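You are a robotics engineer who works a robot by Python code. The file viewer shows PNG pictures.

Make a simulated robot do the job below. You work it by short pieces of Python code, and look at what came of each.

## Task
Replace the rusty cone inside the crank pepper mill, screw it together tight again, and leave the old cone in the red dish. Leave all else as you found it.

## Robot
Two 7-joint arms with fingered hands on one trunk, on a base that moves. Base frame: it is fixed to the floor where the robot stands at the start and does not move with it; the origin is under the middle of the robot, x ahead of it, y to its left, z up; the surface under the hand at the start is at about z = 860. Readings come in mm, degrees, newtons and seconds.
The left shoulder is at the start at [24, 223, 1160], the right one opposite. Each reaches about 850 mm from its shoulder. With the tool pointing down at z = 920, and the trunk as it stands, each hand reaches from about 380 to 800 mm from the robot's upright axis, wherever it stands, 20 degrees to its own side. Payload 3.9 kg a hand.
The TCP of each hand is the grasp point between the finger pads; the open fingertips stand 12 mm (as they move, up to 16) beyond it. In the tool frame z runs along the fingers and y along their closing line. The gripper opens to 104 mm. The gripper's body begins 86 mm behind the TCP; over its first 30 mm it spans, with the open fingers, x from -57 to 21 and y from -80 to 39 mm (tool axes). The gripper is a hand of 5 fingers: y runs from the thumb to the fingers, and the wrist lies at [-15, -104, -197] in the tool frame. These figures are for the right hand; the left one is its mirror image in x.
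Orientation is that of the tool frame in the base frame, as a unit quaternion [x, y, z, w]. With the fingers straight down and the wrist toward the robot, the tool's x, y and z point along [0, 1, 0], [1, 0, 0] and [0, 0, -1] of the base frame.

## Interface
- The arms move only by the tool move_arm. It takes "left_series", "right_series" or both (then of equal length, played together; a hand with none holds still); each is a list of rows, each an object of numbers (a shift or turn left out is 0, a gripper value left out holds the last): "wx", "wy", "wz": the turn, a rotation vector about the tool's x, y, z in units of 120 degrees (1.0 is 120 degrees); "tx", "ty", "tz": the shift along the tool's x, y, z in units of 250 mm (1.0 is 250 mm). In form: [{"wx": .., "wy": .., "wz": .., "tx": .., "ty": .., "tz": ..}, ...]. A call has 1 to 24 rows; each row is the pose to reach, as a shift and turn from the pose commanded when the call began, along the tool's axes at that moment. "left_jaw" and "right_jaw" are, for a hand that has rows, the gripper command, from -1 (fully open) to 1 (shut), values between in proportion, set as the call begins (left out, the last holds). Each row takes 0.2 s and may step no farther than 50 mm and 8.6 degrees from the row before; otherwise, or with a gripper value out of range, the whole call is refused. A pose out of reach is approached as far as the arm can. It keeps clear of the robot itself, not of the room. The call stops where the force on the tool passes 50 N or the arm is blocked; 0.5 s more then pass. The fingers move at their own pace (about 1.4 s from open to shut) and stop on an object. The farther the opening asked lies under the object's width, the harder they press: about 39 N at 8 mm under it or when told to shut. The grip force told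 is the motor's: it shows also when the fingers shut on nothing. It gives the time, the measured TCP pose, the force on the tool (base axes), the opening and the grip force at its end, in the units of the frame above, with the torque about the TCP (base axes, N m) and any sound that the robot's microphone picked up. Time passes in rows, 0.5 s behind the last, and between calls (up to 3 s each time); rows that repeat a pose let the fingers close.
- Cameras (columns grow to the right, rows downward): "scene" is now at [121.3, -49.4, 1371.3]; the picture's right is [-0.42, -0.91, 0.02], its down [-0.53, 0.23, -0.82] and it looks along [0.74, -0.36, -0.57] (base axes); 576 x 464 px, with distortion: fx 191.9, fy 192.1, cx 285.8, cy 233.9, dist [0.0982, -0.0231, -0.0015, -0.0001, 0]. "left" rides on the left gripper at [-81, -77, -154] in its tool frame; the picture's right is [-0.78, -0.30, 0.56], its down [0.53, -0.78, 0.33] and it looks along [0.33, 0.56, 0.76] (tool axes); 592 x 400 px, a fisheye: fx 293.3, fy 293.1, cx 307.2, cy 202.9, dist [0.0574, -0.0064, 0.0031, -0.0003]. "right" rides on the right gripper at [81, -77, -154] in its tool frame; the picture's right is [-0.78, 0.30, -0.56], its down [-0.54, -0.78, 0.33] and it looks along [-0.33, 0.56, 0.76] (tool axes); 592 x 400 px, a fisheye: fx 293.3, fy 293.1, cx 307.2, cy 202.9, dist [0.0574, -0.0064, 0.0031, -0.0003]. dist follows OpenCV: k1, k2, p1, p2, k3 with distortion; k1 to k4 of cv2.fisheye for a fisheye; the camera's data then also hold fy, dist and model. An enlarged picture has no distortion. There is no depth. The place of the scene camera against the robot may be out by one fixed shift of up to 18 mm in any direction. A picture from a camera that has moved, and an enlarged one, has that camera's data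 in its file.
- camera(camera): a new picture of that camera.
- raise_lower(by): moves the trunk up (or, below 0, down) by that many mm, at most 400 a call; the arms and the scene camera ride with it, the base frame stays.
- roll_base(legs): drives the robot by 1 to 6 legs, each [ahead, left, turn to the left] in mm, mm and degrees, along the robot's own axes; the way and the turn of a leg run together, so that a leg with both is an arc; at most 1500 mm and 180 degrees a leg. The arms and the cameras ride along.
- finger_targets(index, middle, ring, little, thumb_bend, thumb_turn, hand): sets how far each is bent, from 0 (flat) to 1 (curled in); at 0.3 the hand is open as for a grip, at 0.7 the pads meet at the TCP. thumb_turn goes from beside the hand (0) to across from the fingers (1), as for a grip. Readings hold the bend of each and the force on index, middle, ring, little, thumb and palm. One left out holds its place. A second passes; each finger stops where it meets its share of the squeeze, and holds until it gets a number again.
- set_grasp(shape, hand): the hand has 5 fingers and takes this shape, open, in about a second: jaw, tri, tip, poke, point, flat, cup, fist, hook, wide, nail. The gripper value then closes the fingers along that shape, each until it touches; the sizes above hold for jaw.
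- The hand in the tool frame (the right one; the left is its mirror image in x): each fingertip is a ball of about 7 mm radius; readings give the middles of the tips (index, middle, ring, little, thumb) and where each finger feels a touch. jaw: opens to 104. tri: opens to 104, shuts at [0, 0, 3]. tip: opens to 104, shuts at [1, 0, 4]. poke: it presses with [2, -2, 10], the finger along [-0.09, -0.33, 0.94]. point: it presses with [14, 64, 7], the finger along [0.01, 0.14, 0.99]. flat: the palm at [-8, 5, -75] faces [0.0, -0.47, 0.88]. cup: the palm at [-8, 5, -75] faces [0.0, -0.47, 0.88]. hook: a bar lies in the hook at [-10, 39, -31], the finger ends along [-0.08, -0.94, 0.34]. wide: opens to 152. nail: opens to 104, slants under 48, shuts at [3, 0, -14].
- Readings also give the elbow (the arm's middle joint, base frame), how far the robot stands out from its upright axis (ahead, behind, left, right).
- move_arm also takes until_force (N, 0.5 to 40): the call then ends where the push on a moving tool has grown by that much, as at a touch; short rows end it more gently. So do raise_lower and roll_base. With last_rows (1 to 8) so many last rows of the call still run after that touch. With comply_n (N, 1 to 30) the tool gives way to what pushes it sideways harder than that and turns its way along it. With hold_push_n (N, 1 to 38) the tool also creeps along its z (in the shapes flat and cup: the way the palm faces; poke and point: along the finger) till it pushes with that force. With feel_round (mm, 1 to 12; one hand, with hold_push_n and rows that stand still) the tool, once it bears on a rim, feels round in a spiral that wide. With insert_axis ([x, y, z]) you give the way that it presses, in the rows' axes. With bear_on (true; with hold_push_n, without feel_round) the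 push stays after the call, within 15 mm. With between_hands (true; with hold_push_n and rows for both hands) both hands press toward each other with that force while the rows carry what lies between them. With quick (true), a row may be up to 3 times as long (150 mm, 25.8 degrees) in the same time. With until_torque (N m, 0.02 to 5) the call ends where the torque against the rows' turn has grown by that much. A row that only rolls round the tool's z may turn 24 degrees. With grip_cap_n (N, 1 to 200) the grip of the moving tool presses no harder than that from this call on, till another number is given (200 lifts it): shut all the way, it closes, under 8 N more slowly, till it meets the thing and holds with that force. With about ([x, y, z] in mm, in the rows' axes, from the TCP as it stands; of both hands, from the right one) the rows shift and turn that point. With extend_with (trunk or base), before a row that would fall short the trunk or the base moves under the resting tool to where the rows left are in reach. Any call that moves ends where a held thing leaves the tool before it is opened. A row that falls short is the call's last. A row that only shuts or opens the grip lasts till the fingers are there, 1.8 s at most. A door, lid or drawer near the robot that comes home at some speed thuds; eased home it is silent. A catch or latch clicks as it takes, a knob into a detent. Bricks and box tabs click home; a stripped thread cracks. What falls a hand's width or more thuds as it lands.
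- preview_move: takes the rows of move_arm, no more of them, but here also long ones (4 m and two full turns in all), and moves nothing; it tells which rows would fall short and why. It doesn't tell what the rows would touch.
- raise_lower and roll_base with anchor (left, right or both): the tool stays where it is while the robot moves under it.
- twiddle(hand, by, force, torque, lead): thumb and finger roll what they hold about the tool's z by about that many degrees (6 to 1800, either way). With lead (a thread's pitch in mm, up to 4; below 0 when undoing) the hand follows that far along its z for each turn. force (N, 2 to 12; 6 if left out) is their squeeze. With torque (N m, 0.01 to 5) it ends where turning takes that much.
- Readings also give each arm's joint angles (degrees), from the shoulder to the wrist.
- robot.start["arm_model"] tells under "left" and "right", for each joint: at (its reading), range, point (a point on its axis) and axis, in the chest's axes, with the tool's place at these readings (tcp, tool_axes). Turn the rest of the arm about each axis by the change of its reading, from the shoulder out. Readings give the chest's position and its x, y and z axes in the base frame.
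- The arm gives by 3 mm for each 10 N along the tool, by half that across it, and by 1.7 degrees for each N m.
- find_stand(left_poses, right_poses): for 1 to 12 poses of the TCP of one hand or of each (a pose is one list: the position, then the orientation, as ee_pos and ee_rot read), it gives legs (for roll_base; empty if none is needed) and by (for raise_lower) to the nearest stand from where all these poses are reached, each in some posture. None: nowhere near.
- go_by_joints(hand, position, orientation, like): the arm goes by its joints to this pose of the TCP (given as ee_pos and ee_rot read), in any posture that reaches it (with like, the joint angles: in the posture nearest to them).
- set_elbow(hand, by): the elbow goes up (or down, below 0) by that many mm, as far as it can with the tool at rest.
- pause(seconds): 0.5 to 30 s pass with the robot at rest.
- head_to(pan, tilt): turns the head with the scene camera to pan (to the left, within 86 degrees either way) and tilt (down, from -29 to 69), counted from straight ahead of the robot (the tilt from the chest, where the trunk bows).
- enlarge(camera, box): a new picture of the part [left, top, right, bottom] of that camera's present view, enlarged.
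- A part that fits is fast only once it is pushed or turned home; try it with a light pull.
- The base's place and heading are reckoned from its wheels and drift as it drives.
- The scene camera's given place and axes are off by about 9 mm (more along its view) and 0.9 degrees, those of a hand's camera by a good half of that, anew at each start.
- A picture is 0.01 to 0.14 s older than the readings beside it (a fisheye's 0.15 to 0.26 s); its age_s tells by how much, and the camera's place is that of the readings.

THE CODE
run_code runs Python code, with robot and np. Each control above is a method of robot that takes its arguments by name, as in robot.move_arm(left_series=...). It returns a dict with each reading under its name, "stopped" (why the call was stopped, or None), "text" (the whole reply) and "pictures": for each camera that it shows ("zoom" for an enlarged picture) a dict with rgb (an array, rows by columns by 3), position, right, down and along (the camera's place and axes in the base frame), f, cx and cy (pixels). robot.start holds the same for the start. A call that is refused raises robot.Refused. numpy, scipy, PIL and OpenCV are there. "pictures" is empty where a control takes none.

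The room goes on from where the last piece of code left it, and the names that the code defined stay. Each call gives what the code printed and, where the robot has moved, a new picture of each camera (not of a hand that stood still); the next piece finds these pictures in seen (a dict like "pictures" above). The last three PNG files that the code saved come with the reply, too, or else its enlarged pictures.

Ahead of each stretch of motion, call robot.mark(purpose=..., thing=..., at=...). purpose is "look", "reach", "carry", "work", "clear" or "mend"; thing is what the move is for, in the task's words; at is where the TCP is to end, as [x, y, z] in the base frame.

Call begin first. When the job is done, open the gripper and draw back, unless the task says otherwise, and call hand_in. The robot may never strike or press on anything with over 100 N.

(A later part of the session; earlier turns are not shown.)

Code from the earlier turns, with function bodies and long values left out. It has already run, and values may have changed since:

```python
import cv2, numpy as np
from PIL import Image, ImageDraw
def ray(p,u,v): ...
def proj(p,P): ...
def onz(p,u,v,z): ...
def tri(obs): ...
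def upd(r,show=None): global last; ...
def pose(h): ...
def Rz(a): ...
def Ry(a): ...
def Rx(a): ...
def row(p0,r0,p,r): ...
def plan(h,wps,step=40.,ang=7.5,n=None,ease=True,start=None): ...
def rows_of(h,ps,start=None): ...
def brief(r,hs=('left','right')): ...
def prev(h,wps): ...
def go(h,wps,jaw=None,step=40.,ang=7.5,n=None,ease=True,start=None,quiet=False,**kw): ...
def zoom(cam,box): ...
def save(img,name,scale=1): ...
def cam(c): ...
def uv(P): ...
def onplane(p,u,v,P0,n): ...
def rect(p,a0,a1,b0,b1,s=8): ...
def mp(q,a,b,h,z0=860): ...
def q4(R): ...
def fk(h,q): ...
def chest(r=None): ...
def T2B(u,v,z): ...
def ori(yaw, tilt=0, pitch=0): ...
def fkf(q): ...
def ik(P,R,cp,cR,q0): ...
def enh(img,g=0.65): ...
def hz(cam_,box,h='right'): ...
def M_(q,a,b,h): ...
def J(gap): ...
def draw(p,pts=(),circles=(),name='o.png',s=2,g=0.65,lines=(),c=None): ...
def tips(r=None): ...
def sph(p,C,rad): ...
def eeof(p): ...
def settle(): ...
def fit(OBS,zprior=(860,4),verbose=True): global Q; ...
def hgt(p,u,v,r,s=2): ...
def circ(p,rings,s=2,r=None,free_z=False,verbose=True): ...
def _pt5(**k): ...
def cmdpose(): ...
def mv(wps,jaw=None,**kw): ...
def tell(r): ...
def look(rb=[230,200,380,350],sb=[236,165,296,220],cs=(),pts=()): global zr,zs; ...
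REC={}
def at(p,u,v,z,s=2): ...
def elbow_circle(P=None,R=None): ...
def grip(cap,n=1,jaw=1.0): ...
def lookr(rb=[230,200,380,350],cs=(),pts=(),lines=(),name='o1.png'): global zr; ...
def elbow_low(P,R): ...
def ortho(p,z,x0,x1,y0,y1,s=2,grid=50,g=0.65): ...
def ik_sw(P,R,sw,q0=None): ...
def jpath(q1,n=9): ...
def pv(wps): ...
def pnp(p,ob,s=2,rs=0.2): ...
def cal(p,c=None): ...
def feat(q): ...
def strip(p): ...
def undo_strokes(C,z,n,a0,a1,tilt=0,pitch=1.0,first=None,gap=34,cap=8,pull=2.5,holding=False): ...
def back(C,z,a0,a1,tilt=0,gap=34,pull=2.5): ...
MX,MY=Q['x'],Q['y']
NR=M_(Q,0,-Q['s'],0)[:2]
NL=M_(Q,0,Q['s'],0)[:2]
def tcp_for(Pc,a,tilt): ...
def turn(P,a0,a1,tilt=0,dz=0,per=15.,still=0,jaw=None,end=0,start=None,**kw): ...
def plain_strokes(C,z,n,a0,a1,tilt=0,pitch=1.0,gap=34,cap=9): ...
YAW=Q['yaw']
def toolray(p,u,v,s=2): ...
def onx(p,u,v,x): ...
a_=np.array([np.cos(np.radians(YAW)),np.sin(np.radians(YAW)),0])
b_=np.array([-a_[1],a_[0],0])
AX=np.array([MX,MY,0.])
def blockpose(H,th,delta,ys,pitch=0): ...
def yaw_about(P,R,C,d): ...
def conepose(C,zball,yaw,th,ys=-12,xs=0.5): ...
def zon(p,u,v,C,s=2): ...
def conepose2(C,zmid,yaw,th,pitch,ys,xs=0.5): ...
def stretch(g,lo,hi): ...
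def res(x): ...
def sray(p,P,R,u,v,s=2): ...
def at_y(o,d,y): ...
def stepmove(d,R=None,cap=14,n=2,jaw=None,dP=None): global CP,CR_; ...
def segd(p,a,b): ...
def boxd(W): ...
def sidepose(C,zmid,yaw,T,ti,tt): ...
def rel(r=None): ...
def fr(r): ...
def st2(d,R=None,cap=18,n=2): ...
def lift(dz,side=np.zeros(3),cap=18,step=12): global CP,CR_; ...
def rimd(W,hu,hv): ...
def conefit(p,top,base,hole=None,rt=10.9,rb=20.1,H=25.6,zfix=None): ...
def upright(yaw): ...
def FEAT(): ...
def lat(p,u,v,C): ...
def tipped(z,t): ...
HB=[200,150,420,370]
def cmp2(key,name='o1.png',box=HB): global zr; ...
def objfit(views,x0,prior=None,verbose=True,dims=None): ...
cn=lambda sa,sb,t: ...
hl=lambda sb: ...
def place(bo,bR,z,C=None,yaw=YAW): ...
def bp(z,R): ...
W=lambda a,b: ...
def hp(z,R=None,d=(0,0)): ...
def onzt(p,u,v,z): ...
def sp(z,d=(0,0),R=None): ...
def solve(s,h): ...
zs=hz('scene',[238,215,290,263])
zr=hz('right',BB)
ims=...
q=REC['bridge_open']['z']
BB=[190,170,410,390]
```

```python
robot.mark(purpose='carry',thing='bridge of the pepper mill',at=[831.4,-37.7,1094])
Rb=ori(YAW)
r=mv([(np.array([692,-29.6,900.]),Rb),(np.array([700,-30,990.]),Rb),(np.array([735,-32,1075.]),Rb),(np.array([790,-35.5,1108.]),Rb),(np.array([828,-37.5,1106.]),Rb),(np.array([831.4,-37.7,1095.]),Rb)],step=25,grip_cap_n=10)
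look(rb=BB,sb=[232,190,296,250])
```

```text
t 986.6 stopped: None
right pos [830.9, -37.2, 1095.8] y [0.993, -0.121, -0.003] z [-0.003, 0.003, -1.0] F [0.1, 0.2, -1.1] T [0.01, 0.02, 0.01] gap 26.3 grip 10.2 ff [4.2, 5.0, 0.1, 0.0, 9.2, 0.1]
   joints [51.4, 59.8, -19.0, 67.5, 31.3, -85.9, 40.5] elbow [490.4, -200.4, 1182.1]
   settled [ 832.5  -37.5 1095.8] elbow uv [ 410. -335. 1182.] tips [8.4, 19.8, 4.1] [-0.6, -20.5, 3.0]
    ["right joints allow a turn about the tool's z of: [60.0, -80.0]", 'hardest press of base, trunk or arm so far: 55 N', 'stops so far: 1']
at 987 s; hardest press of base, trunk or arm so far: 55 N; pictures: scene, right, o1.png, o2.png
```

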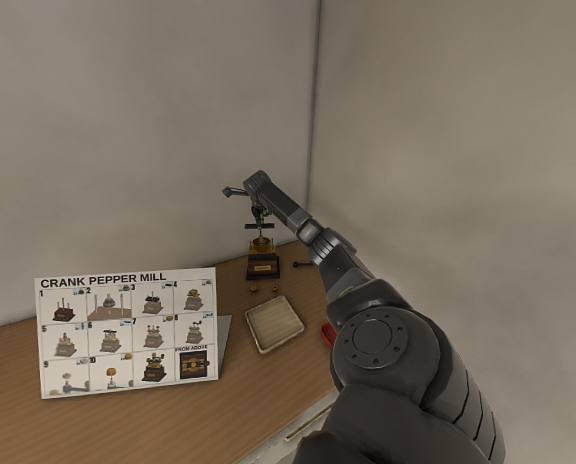

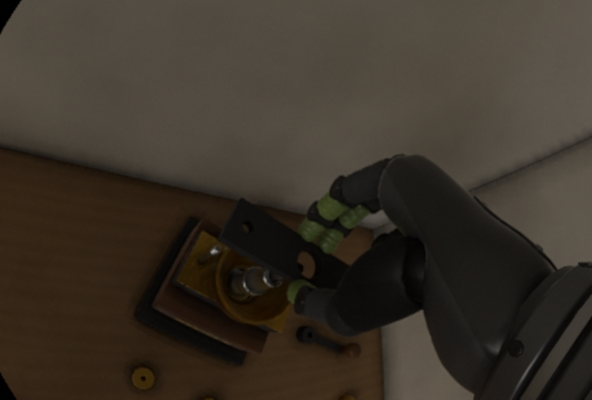

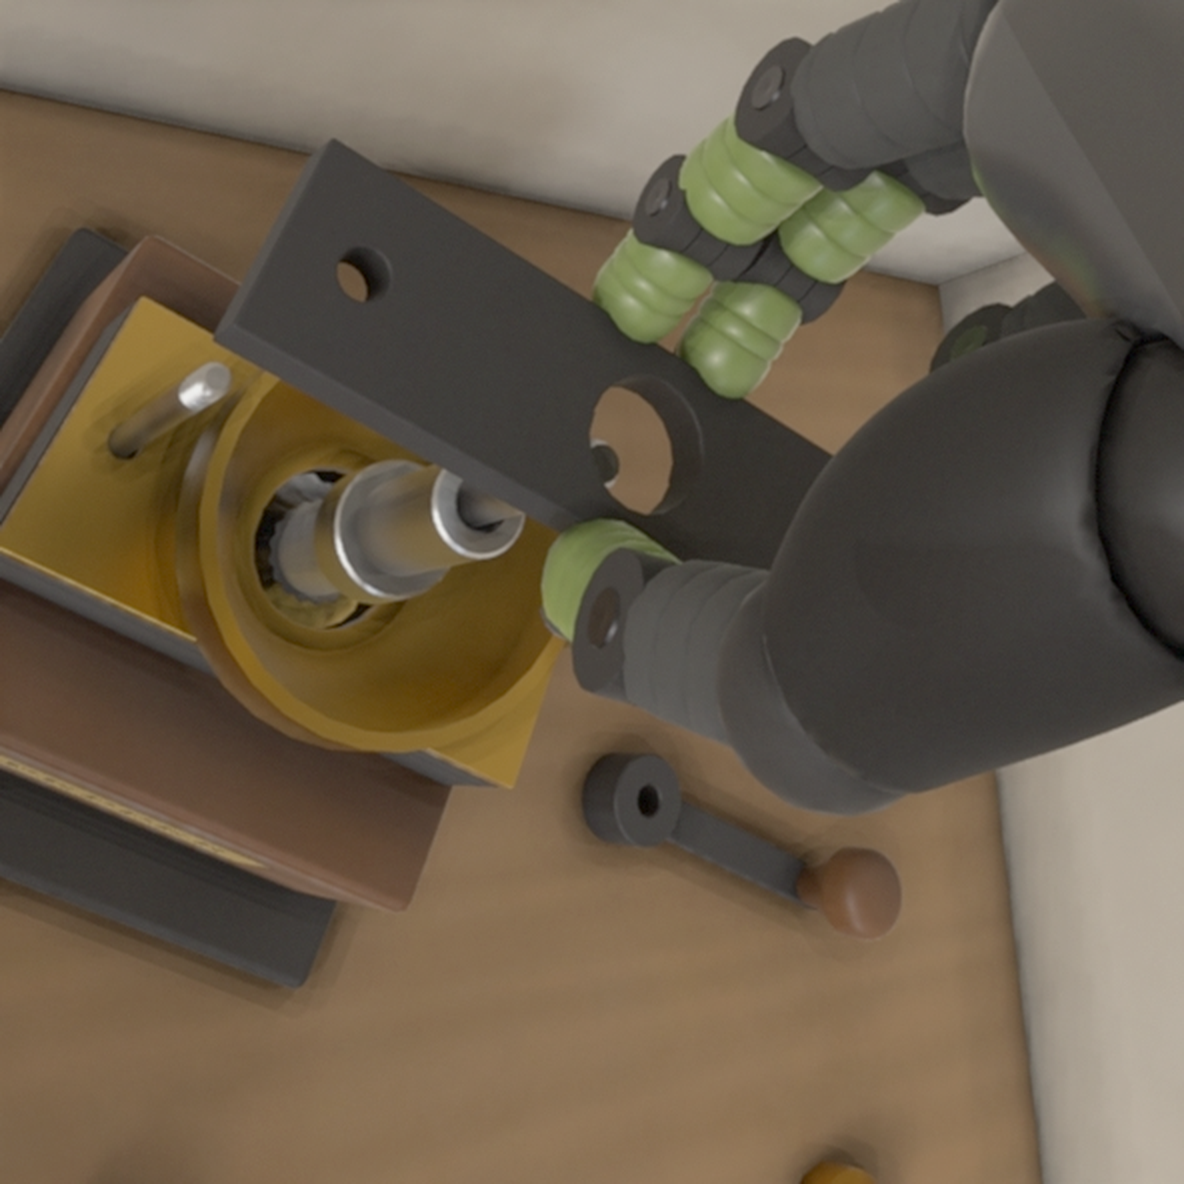

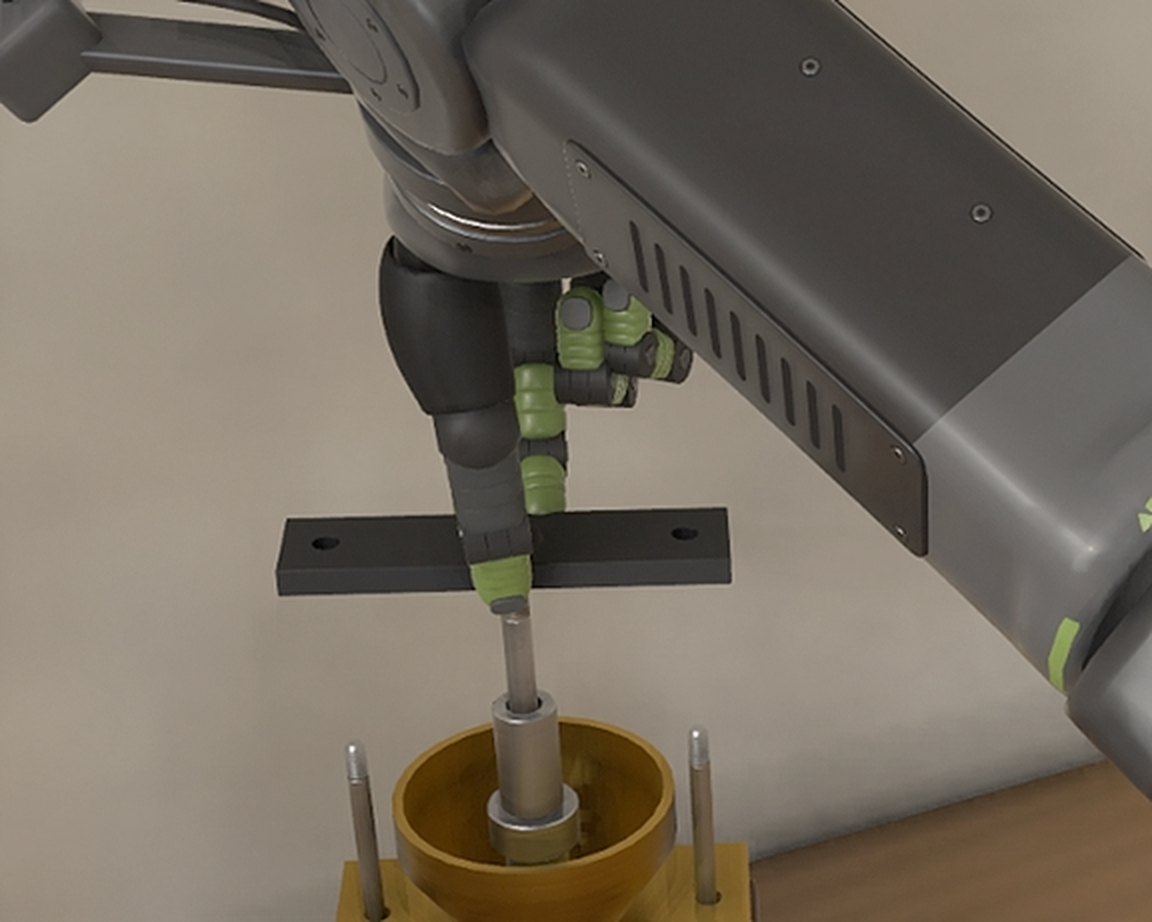

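```python
robot.mark(purpose='carry',thing='bridge of the pepper mill',at=[831.2,-37.7,1053])
r=mv([(np.array([831.2,-37.7,1053.]),Rb)],step=6,grip_cap_n=10,until_force=3)
look(rb=BB,sb=[238,212,290,260])
```

```text
t 988.8 stopped: None
right pos [831.2, -37.1, 1053.1] y [0.993, -0.121, -0.001] z [-0.001, 0.001, -1.0] F [0.6, 0.4, -1.5] T [-0.03, -0.01, 0.01] gap 26.3 grip 10.3 ff [4.2, 5.1, 0.1, 0.0, 9.2, 0.0]
   joints [45.3, 59.3, -18.1, 67.7, 31.3, -81.3, 43.2] elbow [486.8, -207.5, 1170.0]
   settled [ 831.2  -35.9 1052.8] elbow uv [ 405. -341. 1170.] tips [8.4, 19.8, 4.1] [-0.6, -20.5, 3.0]
    ["right joints allow a turn about the tool's z of: [60.0, -80.0]", 'hardest press of base, trunk or arm so far: 55 N', 'stops so far: 1']
at 989 s; hardest press of base, trunk or arm so far: 55 N; pictures: scene, right, o1.png, o2.png
```

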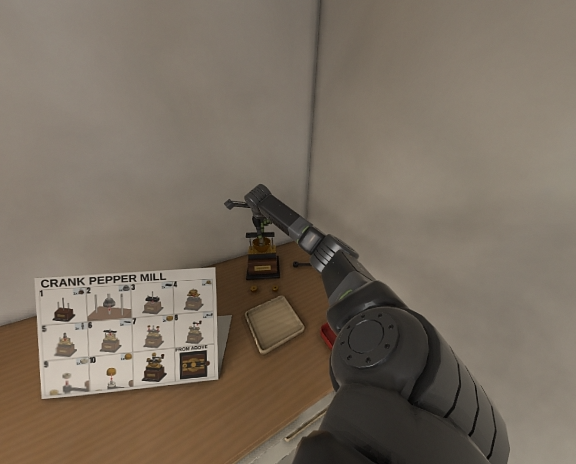

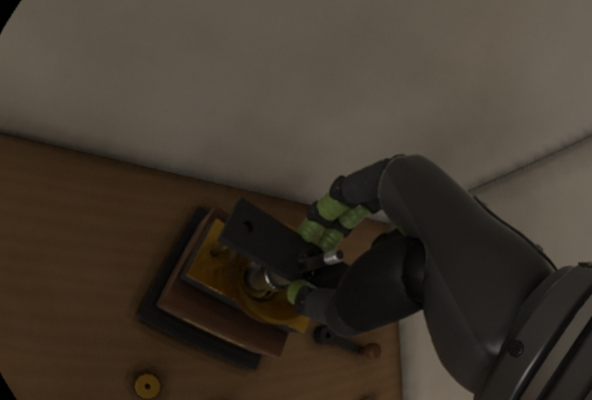

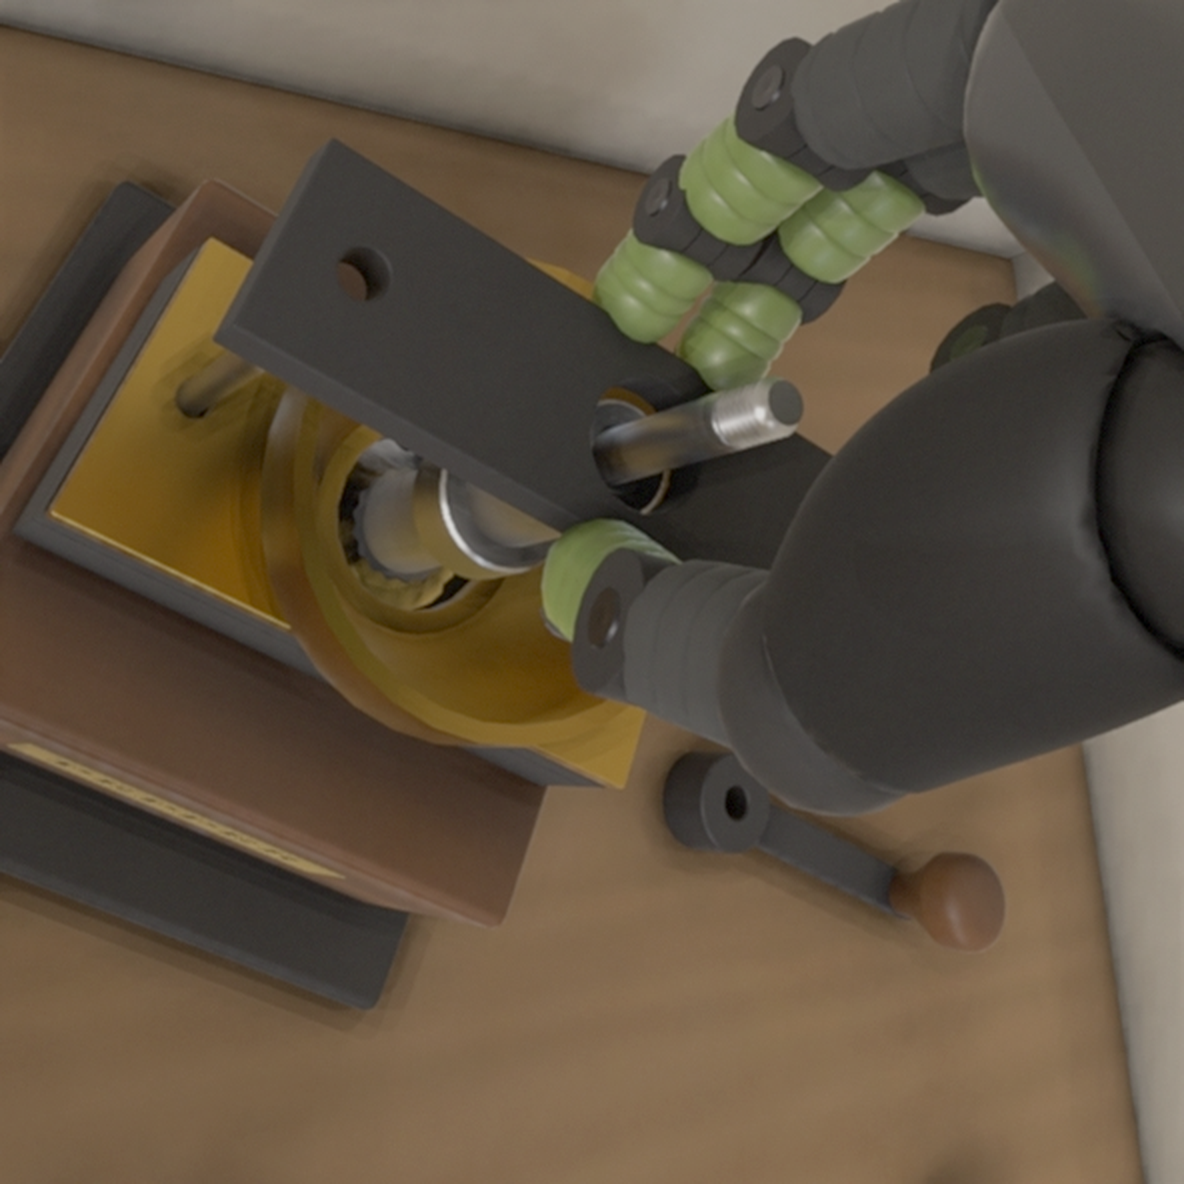

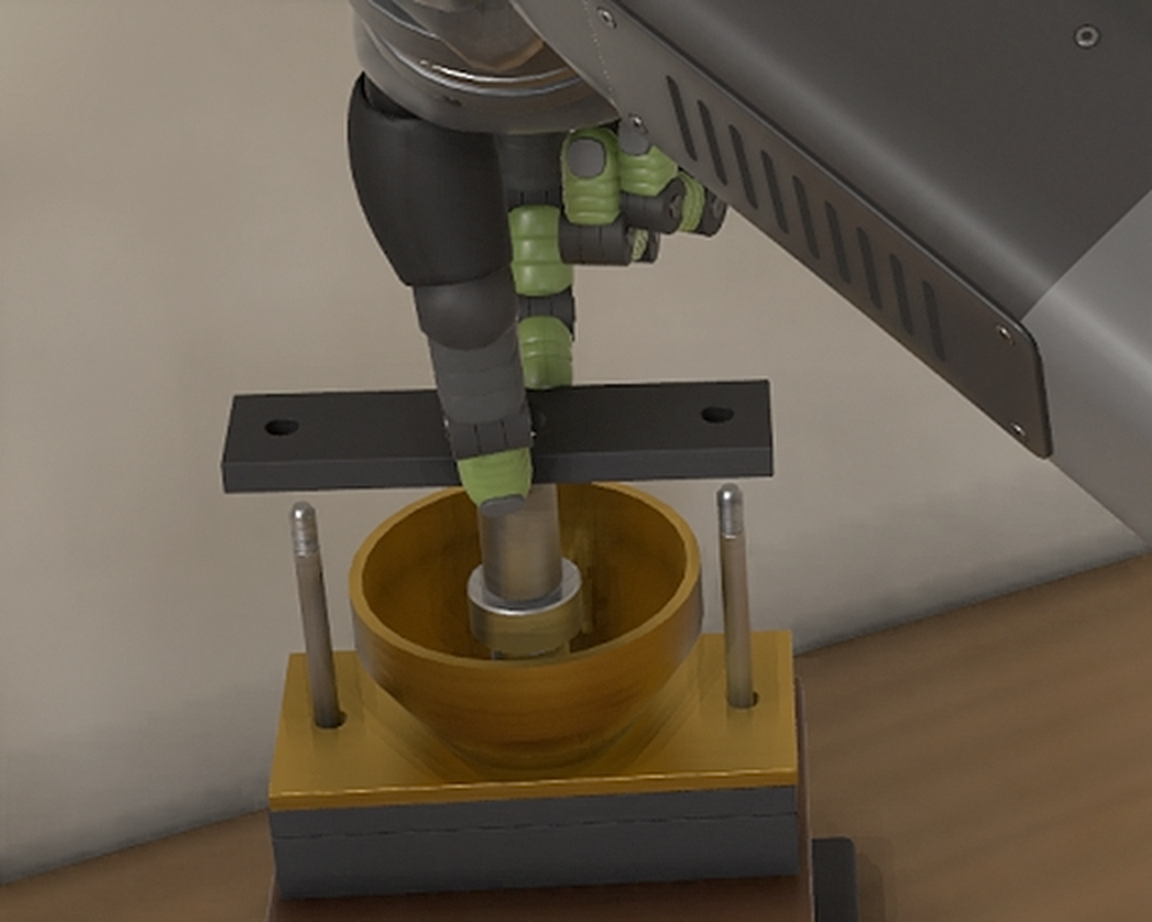

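```python
print('holes',lat(zs,281,428,NL),lat(zs,717,414,NR))
print('stud tops',lat(zs,303,515,NL),lat(zs,729,497,NR),' feet',lat(zs,326,715,NL),lat(zs,740,697,NR))
print('sleeve',lat(zs,520,540,AX))
z2=hz('right',[270,225,350,305]);draw(z2,name='o1.png',g=0.5)
z3=hz('scene',[246,228,278,248]);draw(z3,name='o2.png',g=0.6)
```

```text
holes (1.82, [-0.04, 1.0, 0.0]) (1.44, [0.1, 1.0, -0.0])
stud tops (-0.6, [-0.03, 1.0, 0.0]) (-0.28, [0.1, 1.0, -0.0])  feet (-0.21, [-0.04, 1.0, 0.0]) (-0.45, [0.1, 1.0, -0.0])
sleeve (-0.52, [0.03, 1.0, -0.0])
at 989 s; hardest press of base, trunk or arm so far: 55 N; pictures: o1.png, o2.png
```

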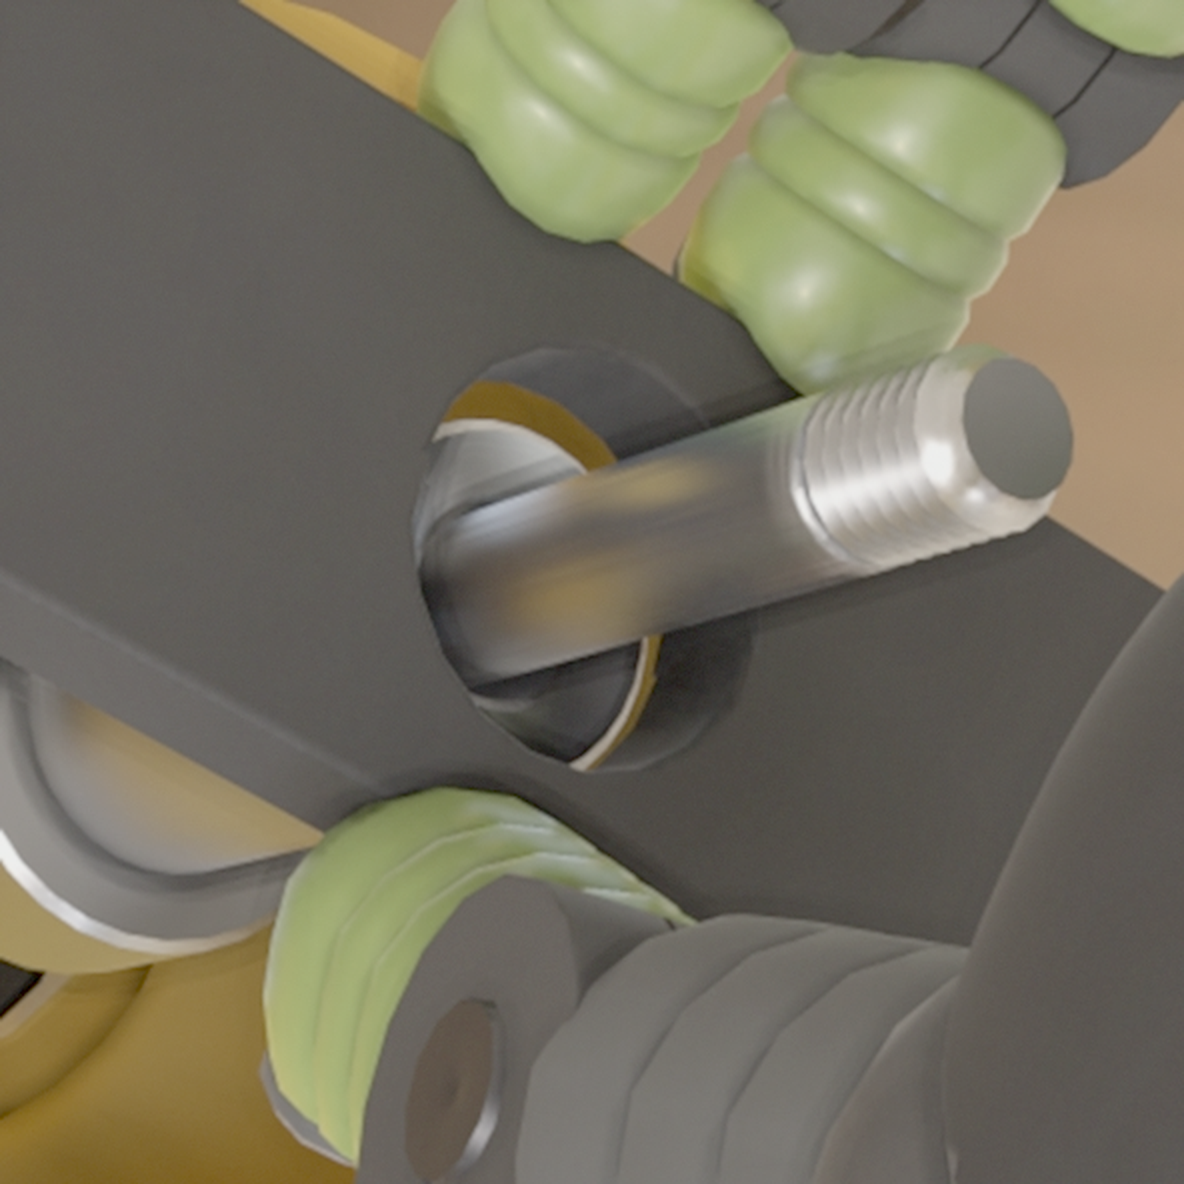

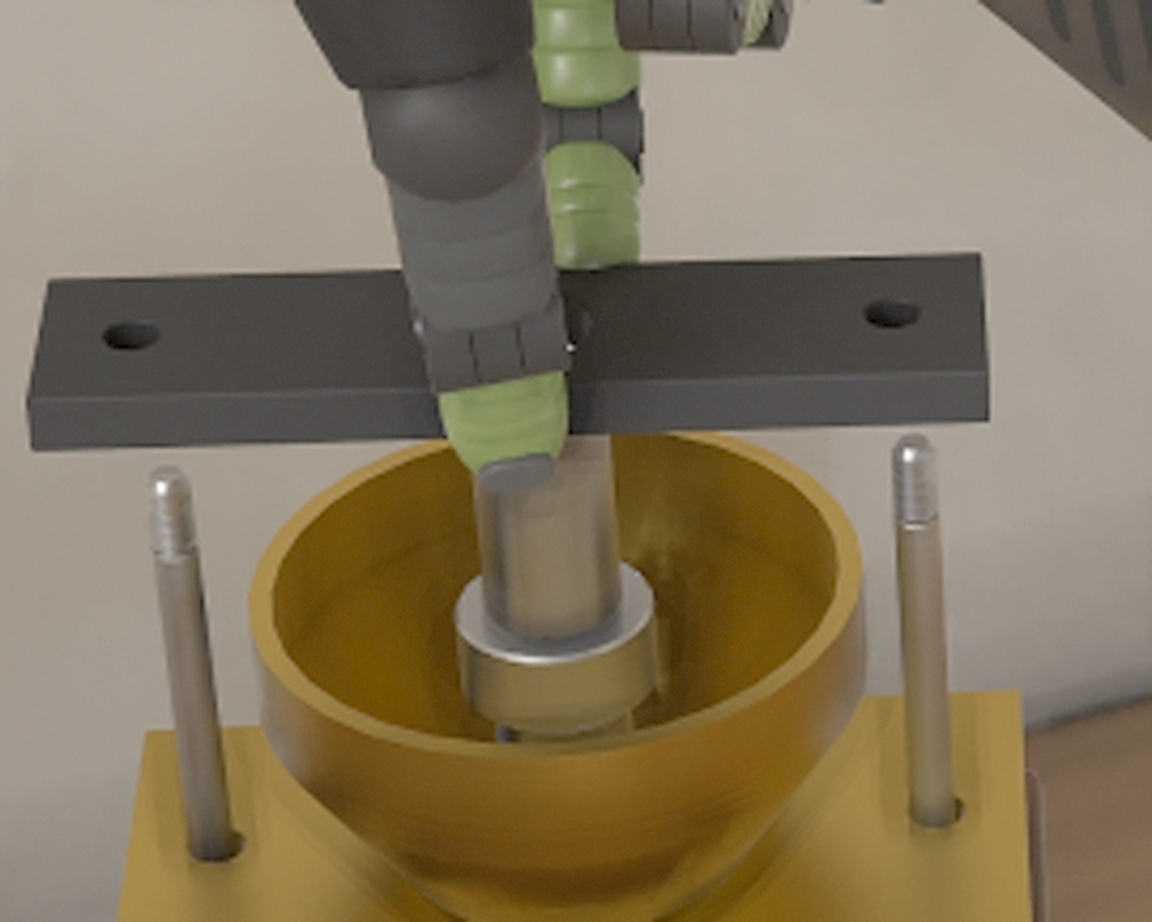

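```python
pts=[(412,525),(440,420),(480,375),(540,348),(600,348),(660,378),(710,425),(757,600),(745,670),(700,740),(640,768),(590,770),(520,745),(470,693),(430,615)]
x=circ(z2,[(1053,pts)]);Ch=x[:2]
e=[lat(z2,u,v,Ch) for u,v in [(600,468),(800,398),(500,680),(860,573),(1018,428)]];print(e)
n=np.array(e[-1][1])
h=np.mean([k[0] for k in e[:4]]);print('rod rel. hole along n',h)
print('shift',solve(-2.05,h))
# left hole against the left stud
xl=circ(zr,[(1053,[(337,268),(345,252),(362,247),(380,254),(391,272),(388,292),(370,302),(350,298),(339,285)])])
print([lat(zr,u,v,xl[:2]) for u,v in [(180,388),(200,416),(225,352),(250,380)]])
```

```text
centre [830.5 -35.3] r [9.7] dz 0.0 rms 0.1 in tool [ 0.5 -0.8 -0.2]
[(3.56, [0.8, 0.6, -0.0]), (3.59, [0.8, 0.6, -0.0]), (-4.3, [0.84, 0.54, -0.0]), (-4.14, [0.84, 0.54, -0.0]), (-0.36, [0.82, 0.57, -0.0])]
rod rel. hole along n -0.3224999999999998
shift [ 1.1 -2.1]
centre [835.9  12. ] r [3.8] dz 0.0 rms 0.05 in tool [48.1 -1.1 -0.1]
[(1.92, [0.53, 0.85, -0.0]), (-4.08, [0.59, 0.81, -0.0]), (2.43, [0.52, 0.85, -0.0]), (-3.51, [0.58, 0.81, -0.0])]
at 989 s; hardest press of base, trunk or arm so far: 55 N; pictures: none, as the robot has not moved
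```

```python
P0_,R0_=cmdpose();print(P0_)
T1=P0_+[1.1,-2.1,0]
robot.mark(purpose='carry',thing='bridge of the pepper mill',at=[float(T1[0]),float(T1[1]),1042])
r=mv([(T1+[0,0,-1.0],R0_),(T1+[0,0,-2.0],R0_),(np.r_[T1[:2],1042.5],R0_)],step=1.6,grip_cap_n=10,until_force=2.5)
z2=hz('right',[215,195,345,305]);draw(z2,name='o1.png',g=0.5)
z3=hz('scene',[246,228,278,248]);draw(z3,name='o2.png',g=0.6)
```

```text
[ 831.2  -37.6 1053. ]
t 991.1 stopped: None
right pos [832.3, -39.2, 1041.0] y [0.993, -0.121, -0.001] z [-0.001, 0.001, -1.0] F [0.9, 0.1, -1.0] T [0.0, 0.04, 0.03] gap 26.3 grip 10.2 ff [4.3, 5.0, 0.0, 0.0, 9.2, 0.1]
   joints [43.8, 59.2, -17.8, 67.2, 31.4, -79.8, 43.4] elbow [483.7, -209.6, 1163.7]
   settled [ 831.5  -40.  1042.6] elbow uv [ 401. -342. 1164.] tips [8.4, 19.8, 4.1] [-0.6, -20.5, 3.0]
    ["right joints allow a turn about the tool's z of: [60.0, -80.0]", 'hardest press of base, trunk or arm so far: 55 N', 'stops so far: 1']
at 991 s; hardest press of base, trunk or arm so far: 55 N; pictures: scene, right, o1.png, o2.png
```

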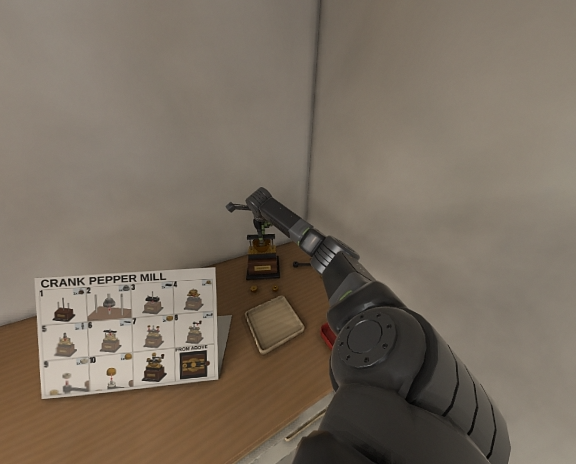

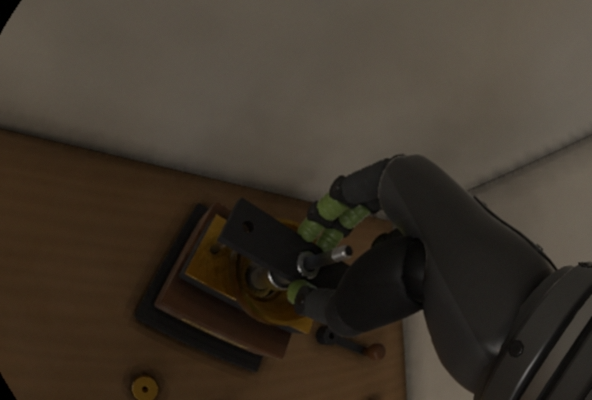

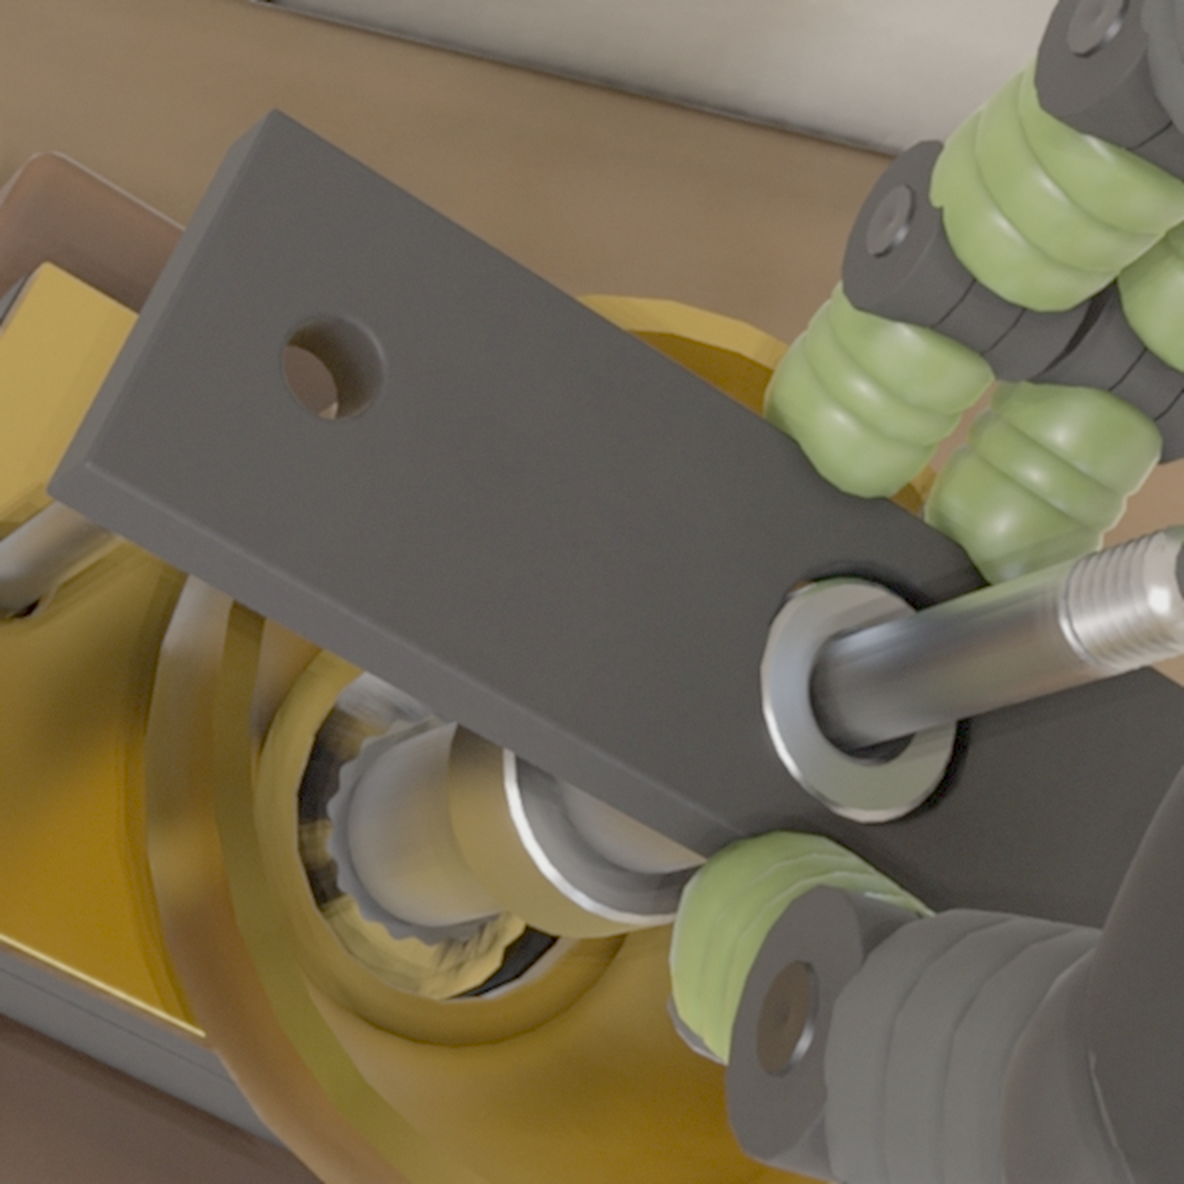

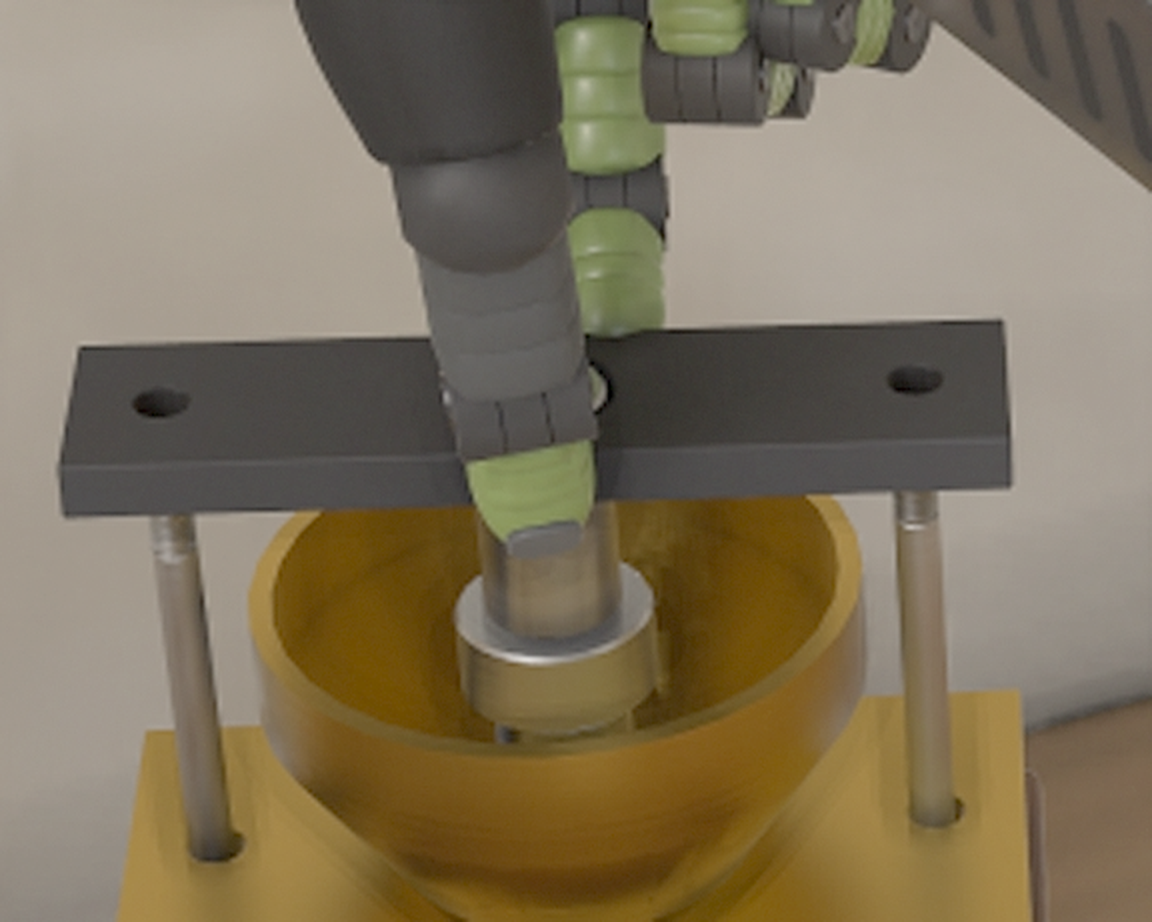

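```python
print('holes',lat(z3,161,402,NL),lat(z3,915,379,NR))
print('studs',lat(z3,173,530,NL),lat(z3,915,505,NR),lat(z3,211,835,NL),lat(z3,933,800,NR))
xl=circ(z2,[(1042.5,[(280,362),(293,328),(325,314),(360,322),(385,355),(380,392),(345,418),(312,412),(290,390)])])
print([lat(z2,u,v,xl[:2]) for u,v in [(5,540),(50,503),(42,600),(110,548)]])
xc=circ(z2,[(1042.5,[(761,680),(775,615),(805,582),(850,570),(895,585),(968,745),(945,790),(900,818),(860,822),(810,792),(778,748)])])
xs=circ(z2,[(1043,[(763,680),(777,618),(806,590),(850,579),(890,593),(956,735),(938,785),(897,816),(860,820),(812,792),(780,748)])])
```

```text
holes (-1.09, [-0.03, 1.0, 0.0]) (-1.31, [0.1, 0.99, -0.0])
studs (-0.61, [-0.04, 1.0, 0.0]) (-0.48, [0.1, 1.0, -0.0]) (-0.65, [-0.03, 1.0, 0.0]) (-0.87, [0.1, 0.99, -0.0])
centre [836.5   8. ] r [3.8] dz 0.0 rms 0.07 in tool [48.2 -0.7  0.1]
[(3.78, [0.51, 0.86, -0.0]), (4.04, [0.51, 0.86, -0.0]), (-2.51, [0.57, 0.82, -0.0]), (-1.98, [0.57, 0.82, -0.0])]
centre [830.3 -39.4] r [9.4] dz 0.0 rms 0.16 in tool [ 0.4 -1.2  0.1]
centre [829.8 -38.7] r [8.9] dz 0.0 rms 0.15 in tool [ 1.  -1.9 -0.4]
at 991 s; hardest press of base, trunk or arm so far: 55 N; pictures: none, as the robot has not moved
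```

```python
P0_,R0_=cmdpose();print(P0_)
T1=P0_+[0.0,0.6,0]
robot.mark(purpose='carry',thing='bridge of the pepper mill',at=[float(T1[0]),float(T1[1]),1020])
r=mv([(T1+[0,0,-1.0],R0_),(np.r_[T1[:2],1018.5],R0_)],step=2.0,grip_cap_n=10,until_force=3)
z2=hz('right',[215,195,345,305]);draw(z2,name='o1.png',g=0.5)
z3=hz('scene',[246,228,278,248]);draw(z3,name='o2.png',g=0.6)
```

```text
[ 832.2  -39.8 1042.6]
t 994.6 stopped: stopped in row 14 (right hand): the force on the tool changed by as much as was asked; the commanded pose now lies on the row's line, as far along as the tool got
right pos [832.5, -38.1, 1021.6] y [0.993, -0.121, -0.001] z [-0.001, 0.001, -1.0] F [-0.6, -0.2, 0.6] T [0.0, 0.01, -0.03] gap 23.9 grip 10.6 ff [3.8, 5.1, 0.0, 0.0, 9.3, 0.0]
   joints [41.7, 58.5, -17.7, 66.2, 30.9, -77.3, 44.2] elbow [481.7, -207.3, 1156.4]
   settled [ 832.9  -37.8 1020.3] elbow uv [ 400. -339. 1156.] tips [9.2, 19.0, 4.1] [-0.5, -21.8, 3.1]
    ["right joints allow a turn about the tool's z of: [60.0, -70.0]", 'hardest press of base, trunk or arm so far: 55 N', 'stops so far: 1', "stopped in row 14 (right hand): the force on the tool changed by as much as was asked; the commanded pose now lies on the row's line, as far along as the tool got"]
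at 995 s; hardest press of base, trunk or arm so far: 55 N; pictures: scene, right, o1.png, o2.png
```

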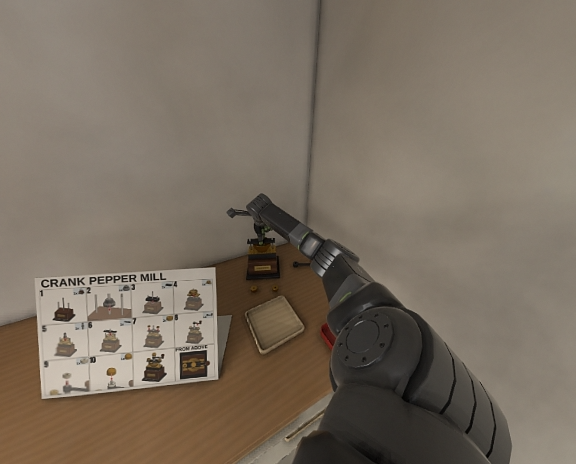

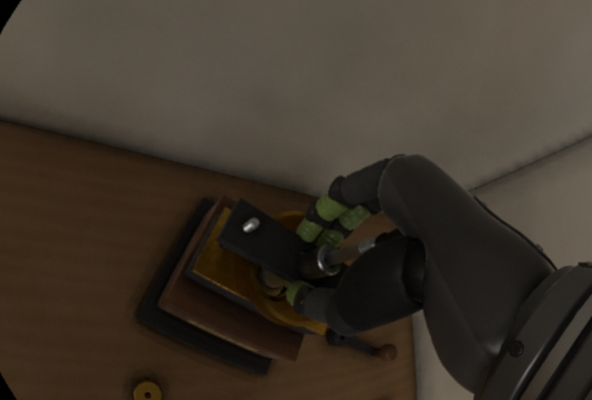

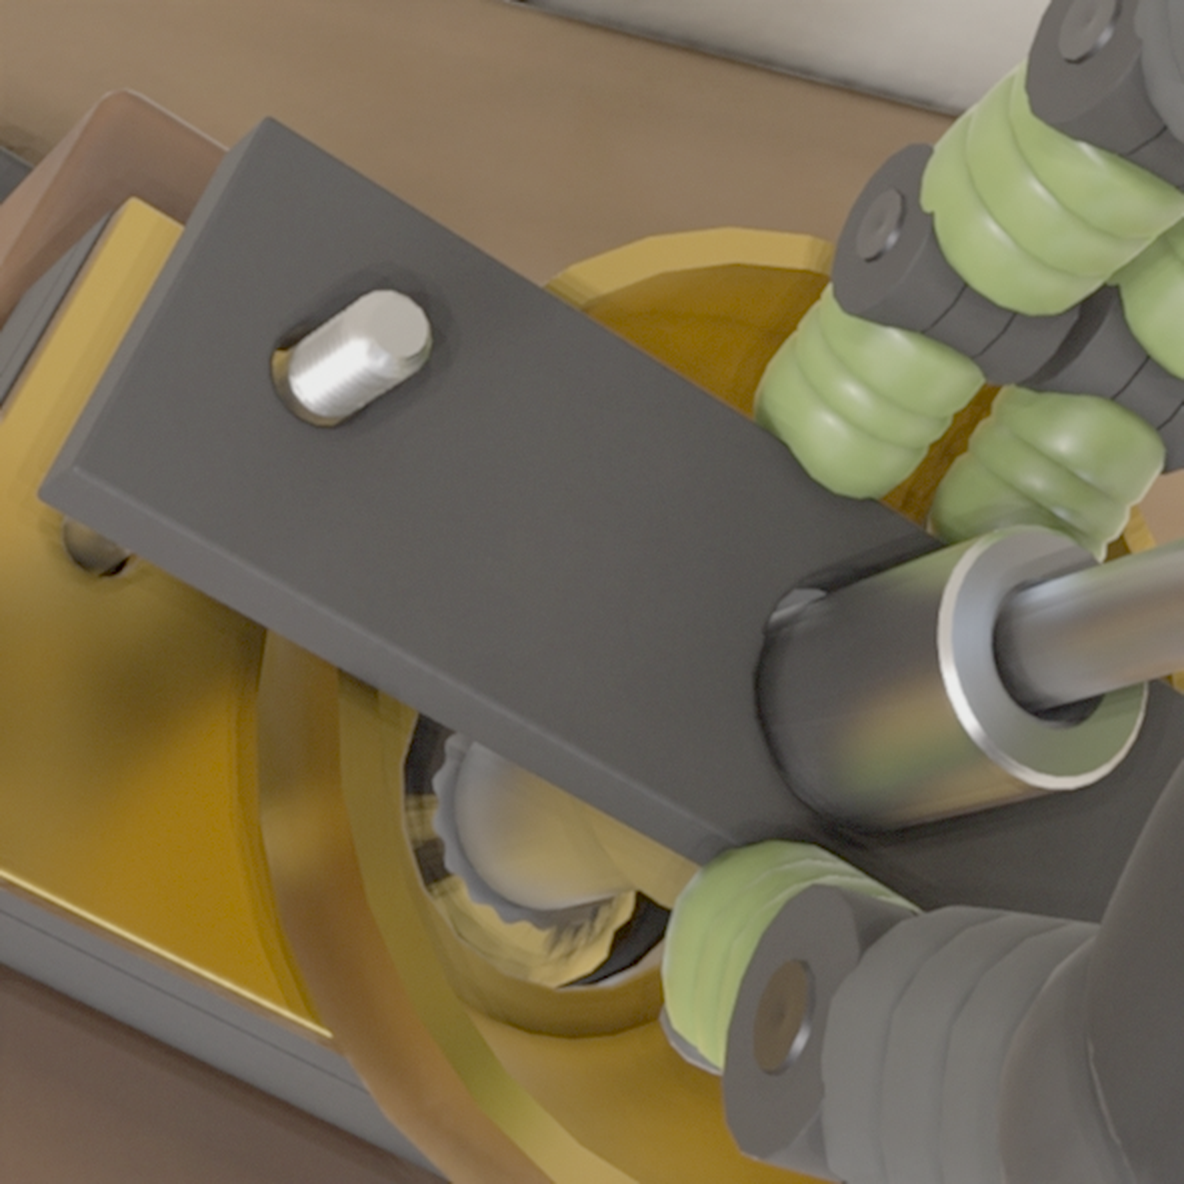

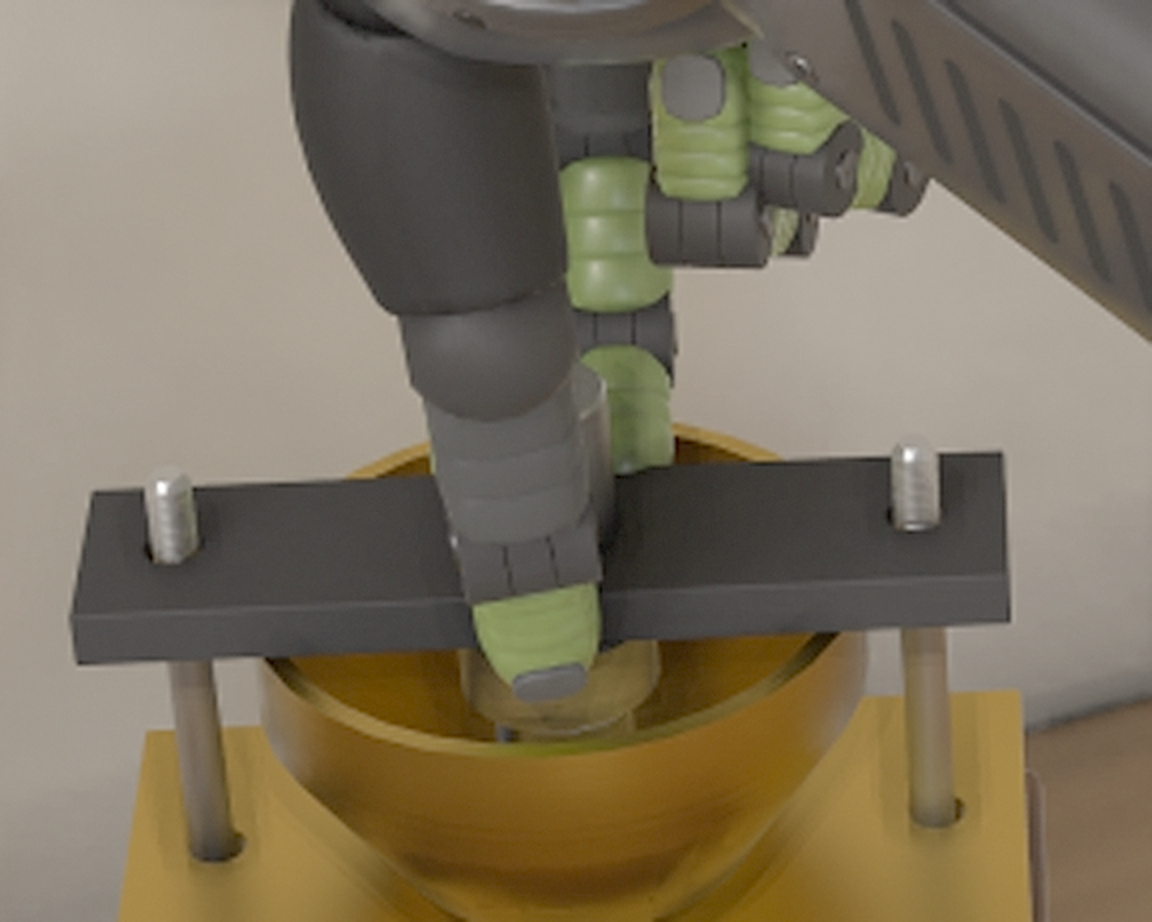

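```python
cmp2('bridge_on','o1.png',BB)
print(cmdpose()[0])
print('front top corners',zon(z3,75,615,np.r_[MX,MY]-14.8*a_[:2]+60*b_[:2]),zon(z3,1008,575,np.r_[MX,MY]-14.8*a_[:2]-60*b_[:2]))
print('front bottom corners',zon(z3,79,662,np.r_[MX,MY]-14.8*a_[:2]+60*b_[:2]),zon(z3,1010,622,np.r_[MX,MY]-14.8*a_[:2]-60*b_[:2]))
print('stud tips',zon(z3,168,472,NL),zon(z3,914,440,NR))
for k in ['nutR_off','nutR_hover','nutR_tab','nutR_open','nutL_seated','nutL_hover','nutL_tab','nutL_open']:
    P,R=REC[k]['cmd'];M=R.as_matrix();print(k,P,'yaw',round(np.degrees(np.arctan2(M[1,1],M[0,1])),1),'z',np.round(M[:,2],2).tolist(),REC[k]['z']['f'])
ims=[Image.fromarray(enh(REC[k]['z']['rgb'],0.65)) for k in ['nutR_off','nutR_hover','nutR_tab','nutR_open','nutL_seated','nutL_hover','nutL_tab','nutL_open']]
W=Image.new('RGB',(4*480,2*480))
for i,im in enumerate(ims): W.paste(im.resize((480,480),Image.LANCZOS),(i%4*480,i//4*480))
W.save('o2.png')
```

```text
[ 832.2  -39.1 1021. ]
front top corners (np.float64(1019.8), np.float64(8.9)) (np.float64(1019.8), np.float64(0.1))
front bottom corners (np.float64(1012.5), np.float64(6.6)) (np.float64(1012.5), np.float64(0.1))
stud tips (np.float64(1031.4), np.float64(5.6)) (np.float64(1031.5), np.float64(4.9))
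nutR_off [ 824.9  -85.7 1040.4] yaw 40.0 z [0.0, 0.0, -1.0] 1053.3
nutR_hover [ 824.9  -85.8 1056.3] yaw 40.0 z [-0.0, -0.0, -1.0] 1053.3
nutR_tab [687.1 -73.8 873.8] yaw 20.0 z [0.0, 0.0, -1.0] 1053.3
nutR_open [687.3 -73.7 874.2] yaw 20.0 z [0.0, 0.0, -1.0] 1053.3
Traceback (most recent call last):
  File "code237", line 7, in <module>
    P,R=REC[k]['cmd'];M=R.as_matrix();print(k,P,'yaw',round(np.degrees(np.arctan2(M[1,1],M[0,1])),1),'z',np.round(M[:,2],2).tolist(),REC[k]['z']['f'])
        ~~~~~~^^^^^^^
KeyError: 'cmd'
at 995 s; hardest press of base, trunk or arm so far: 55 N; pictures: scene, o1.png
```

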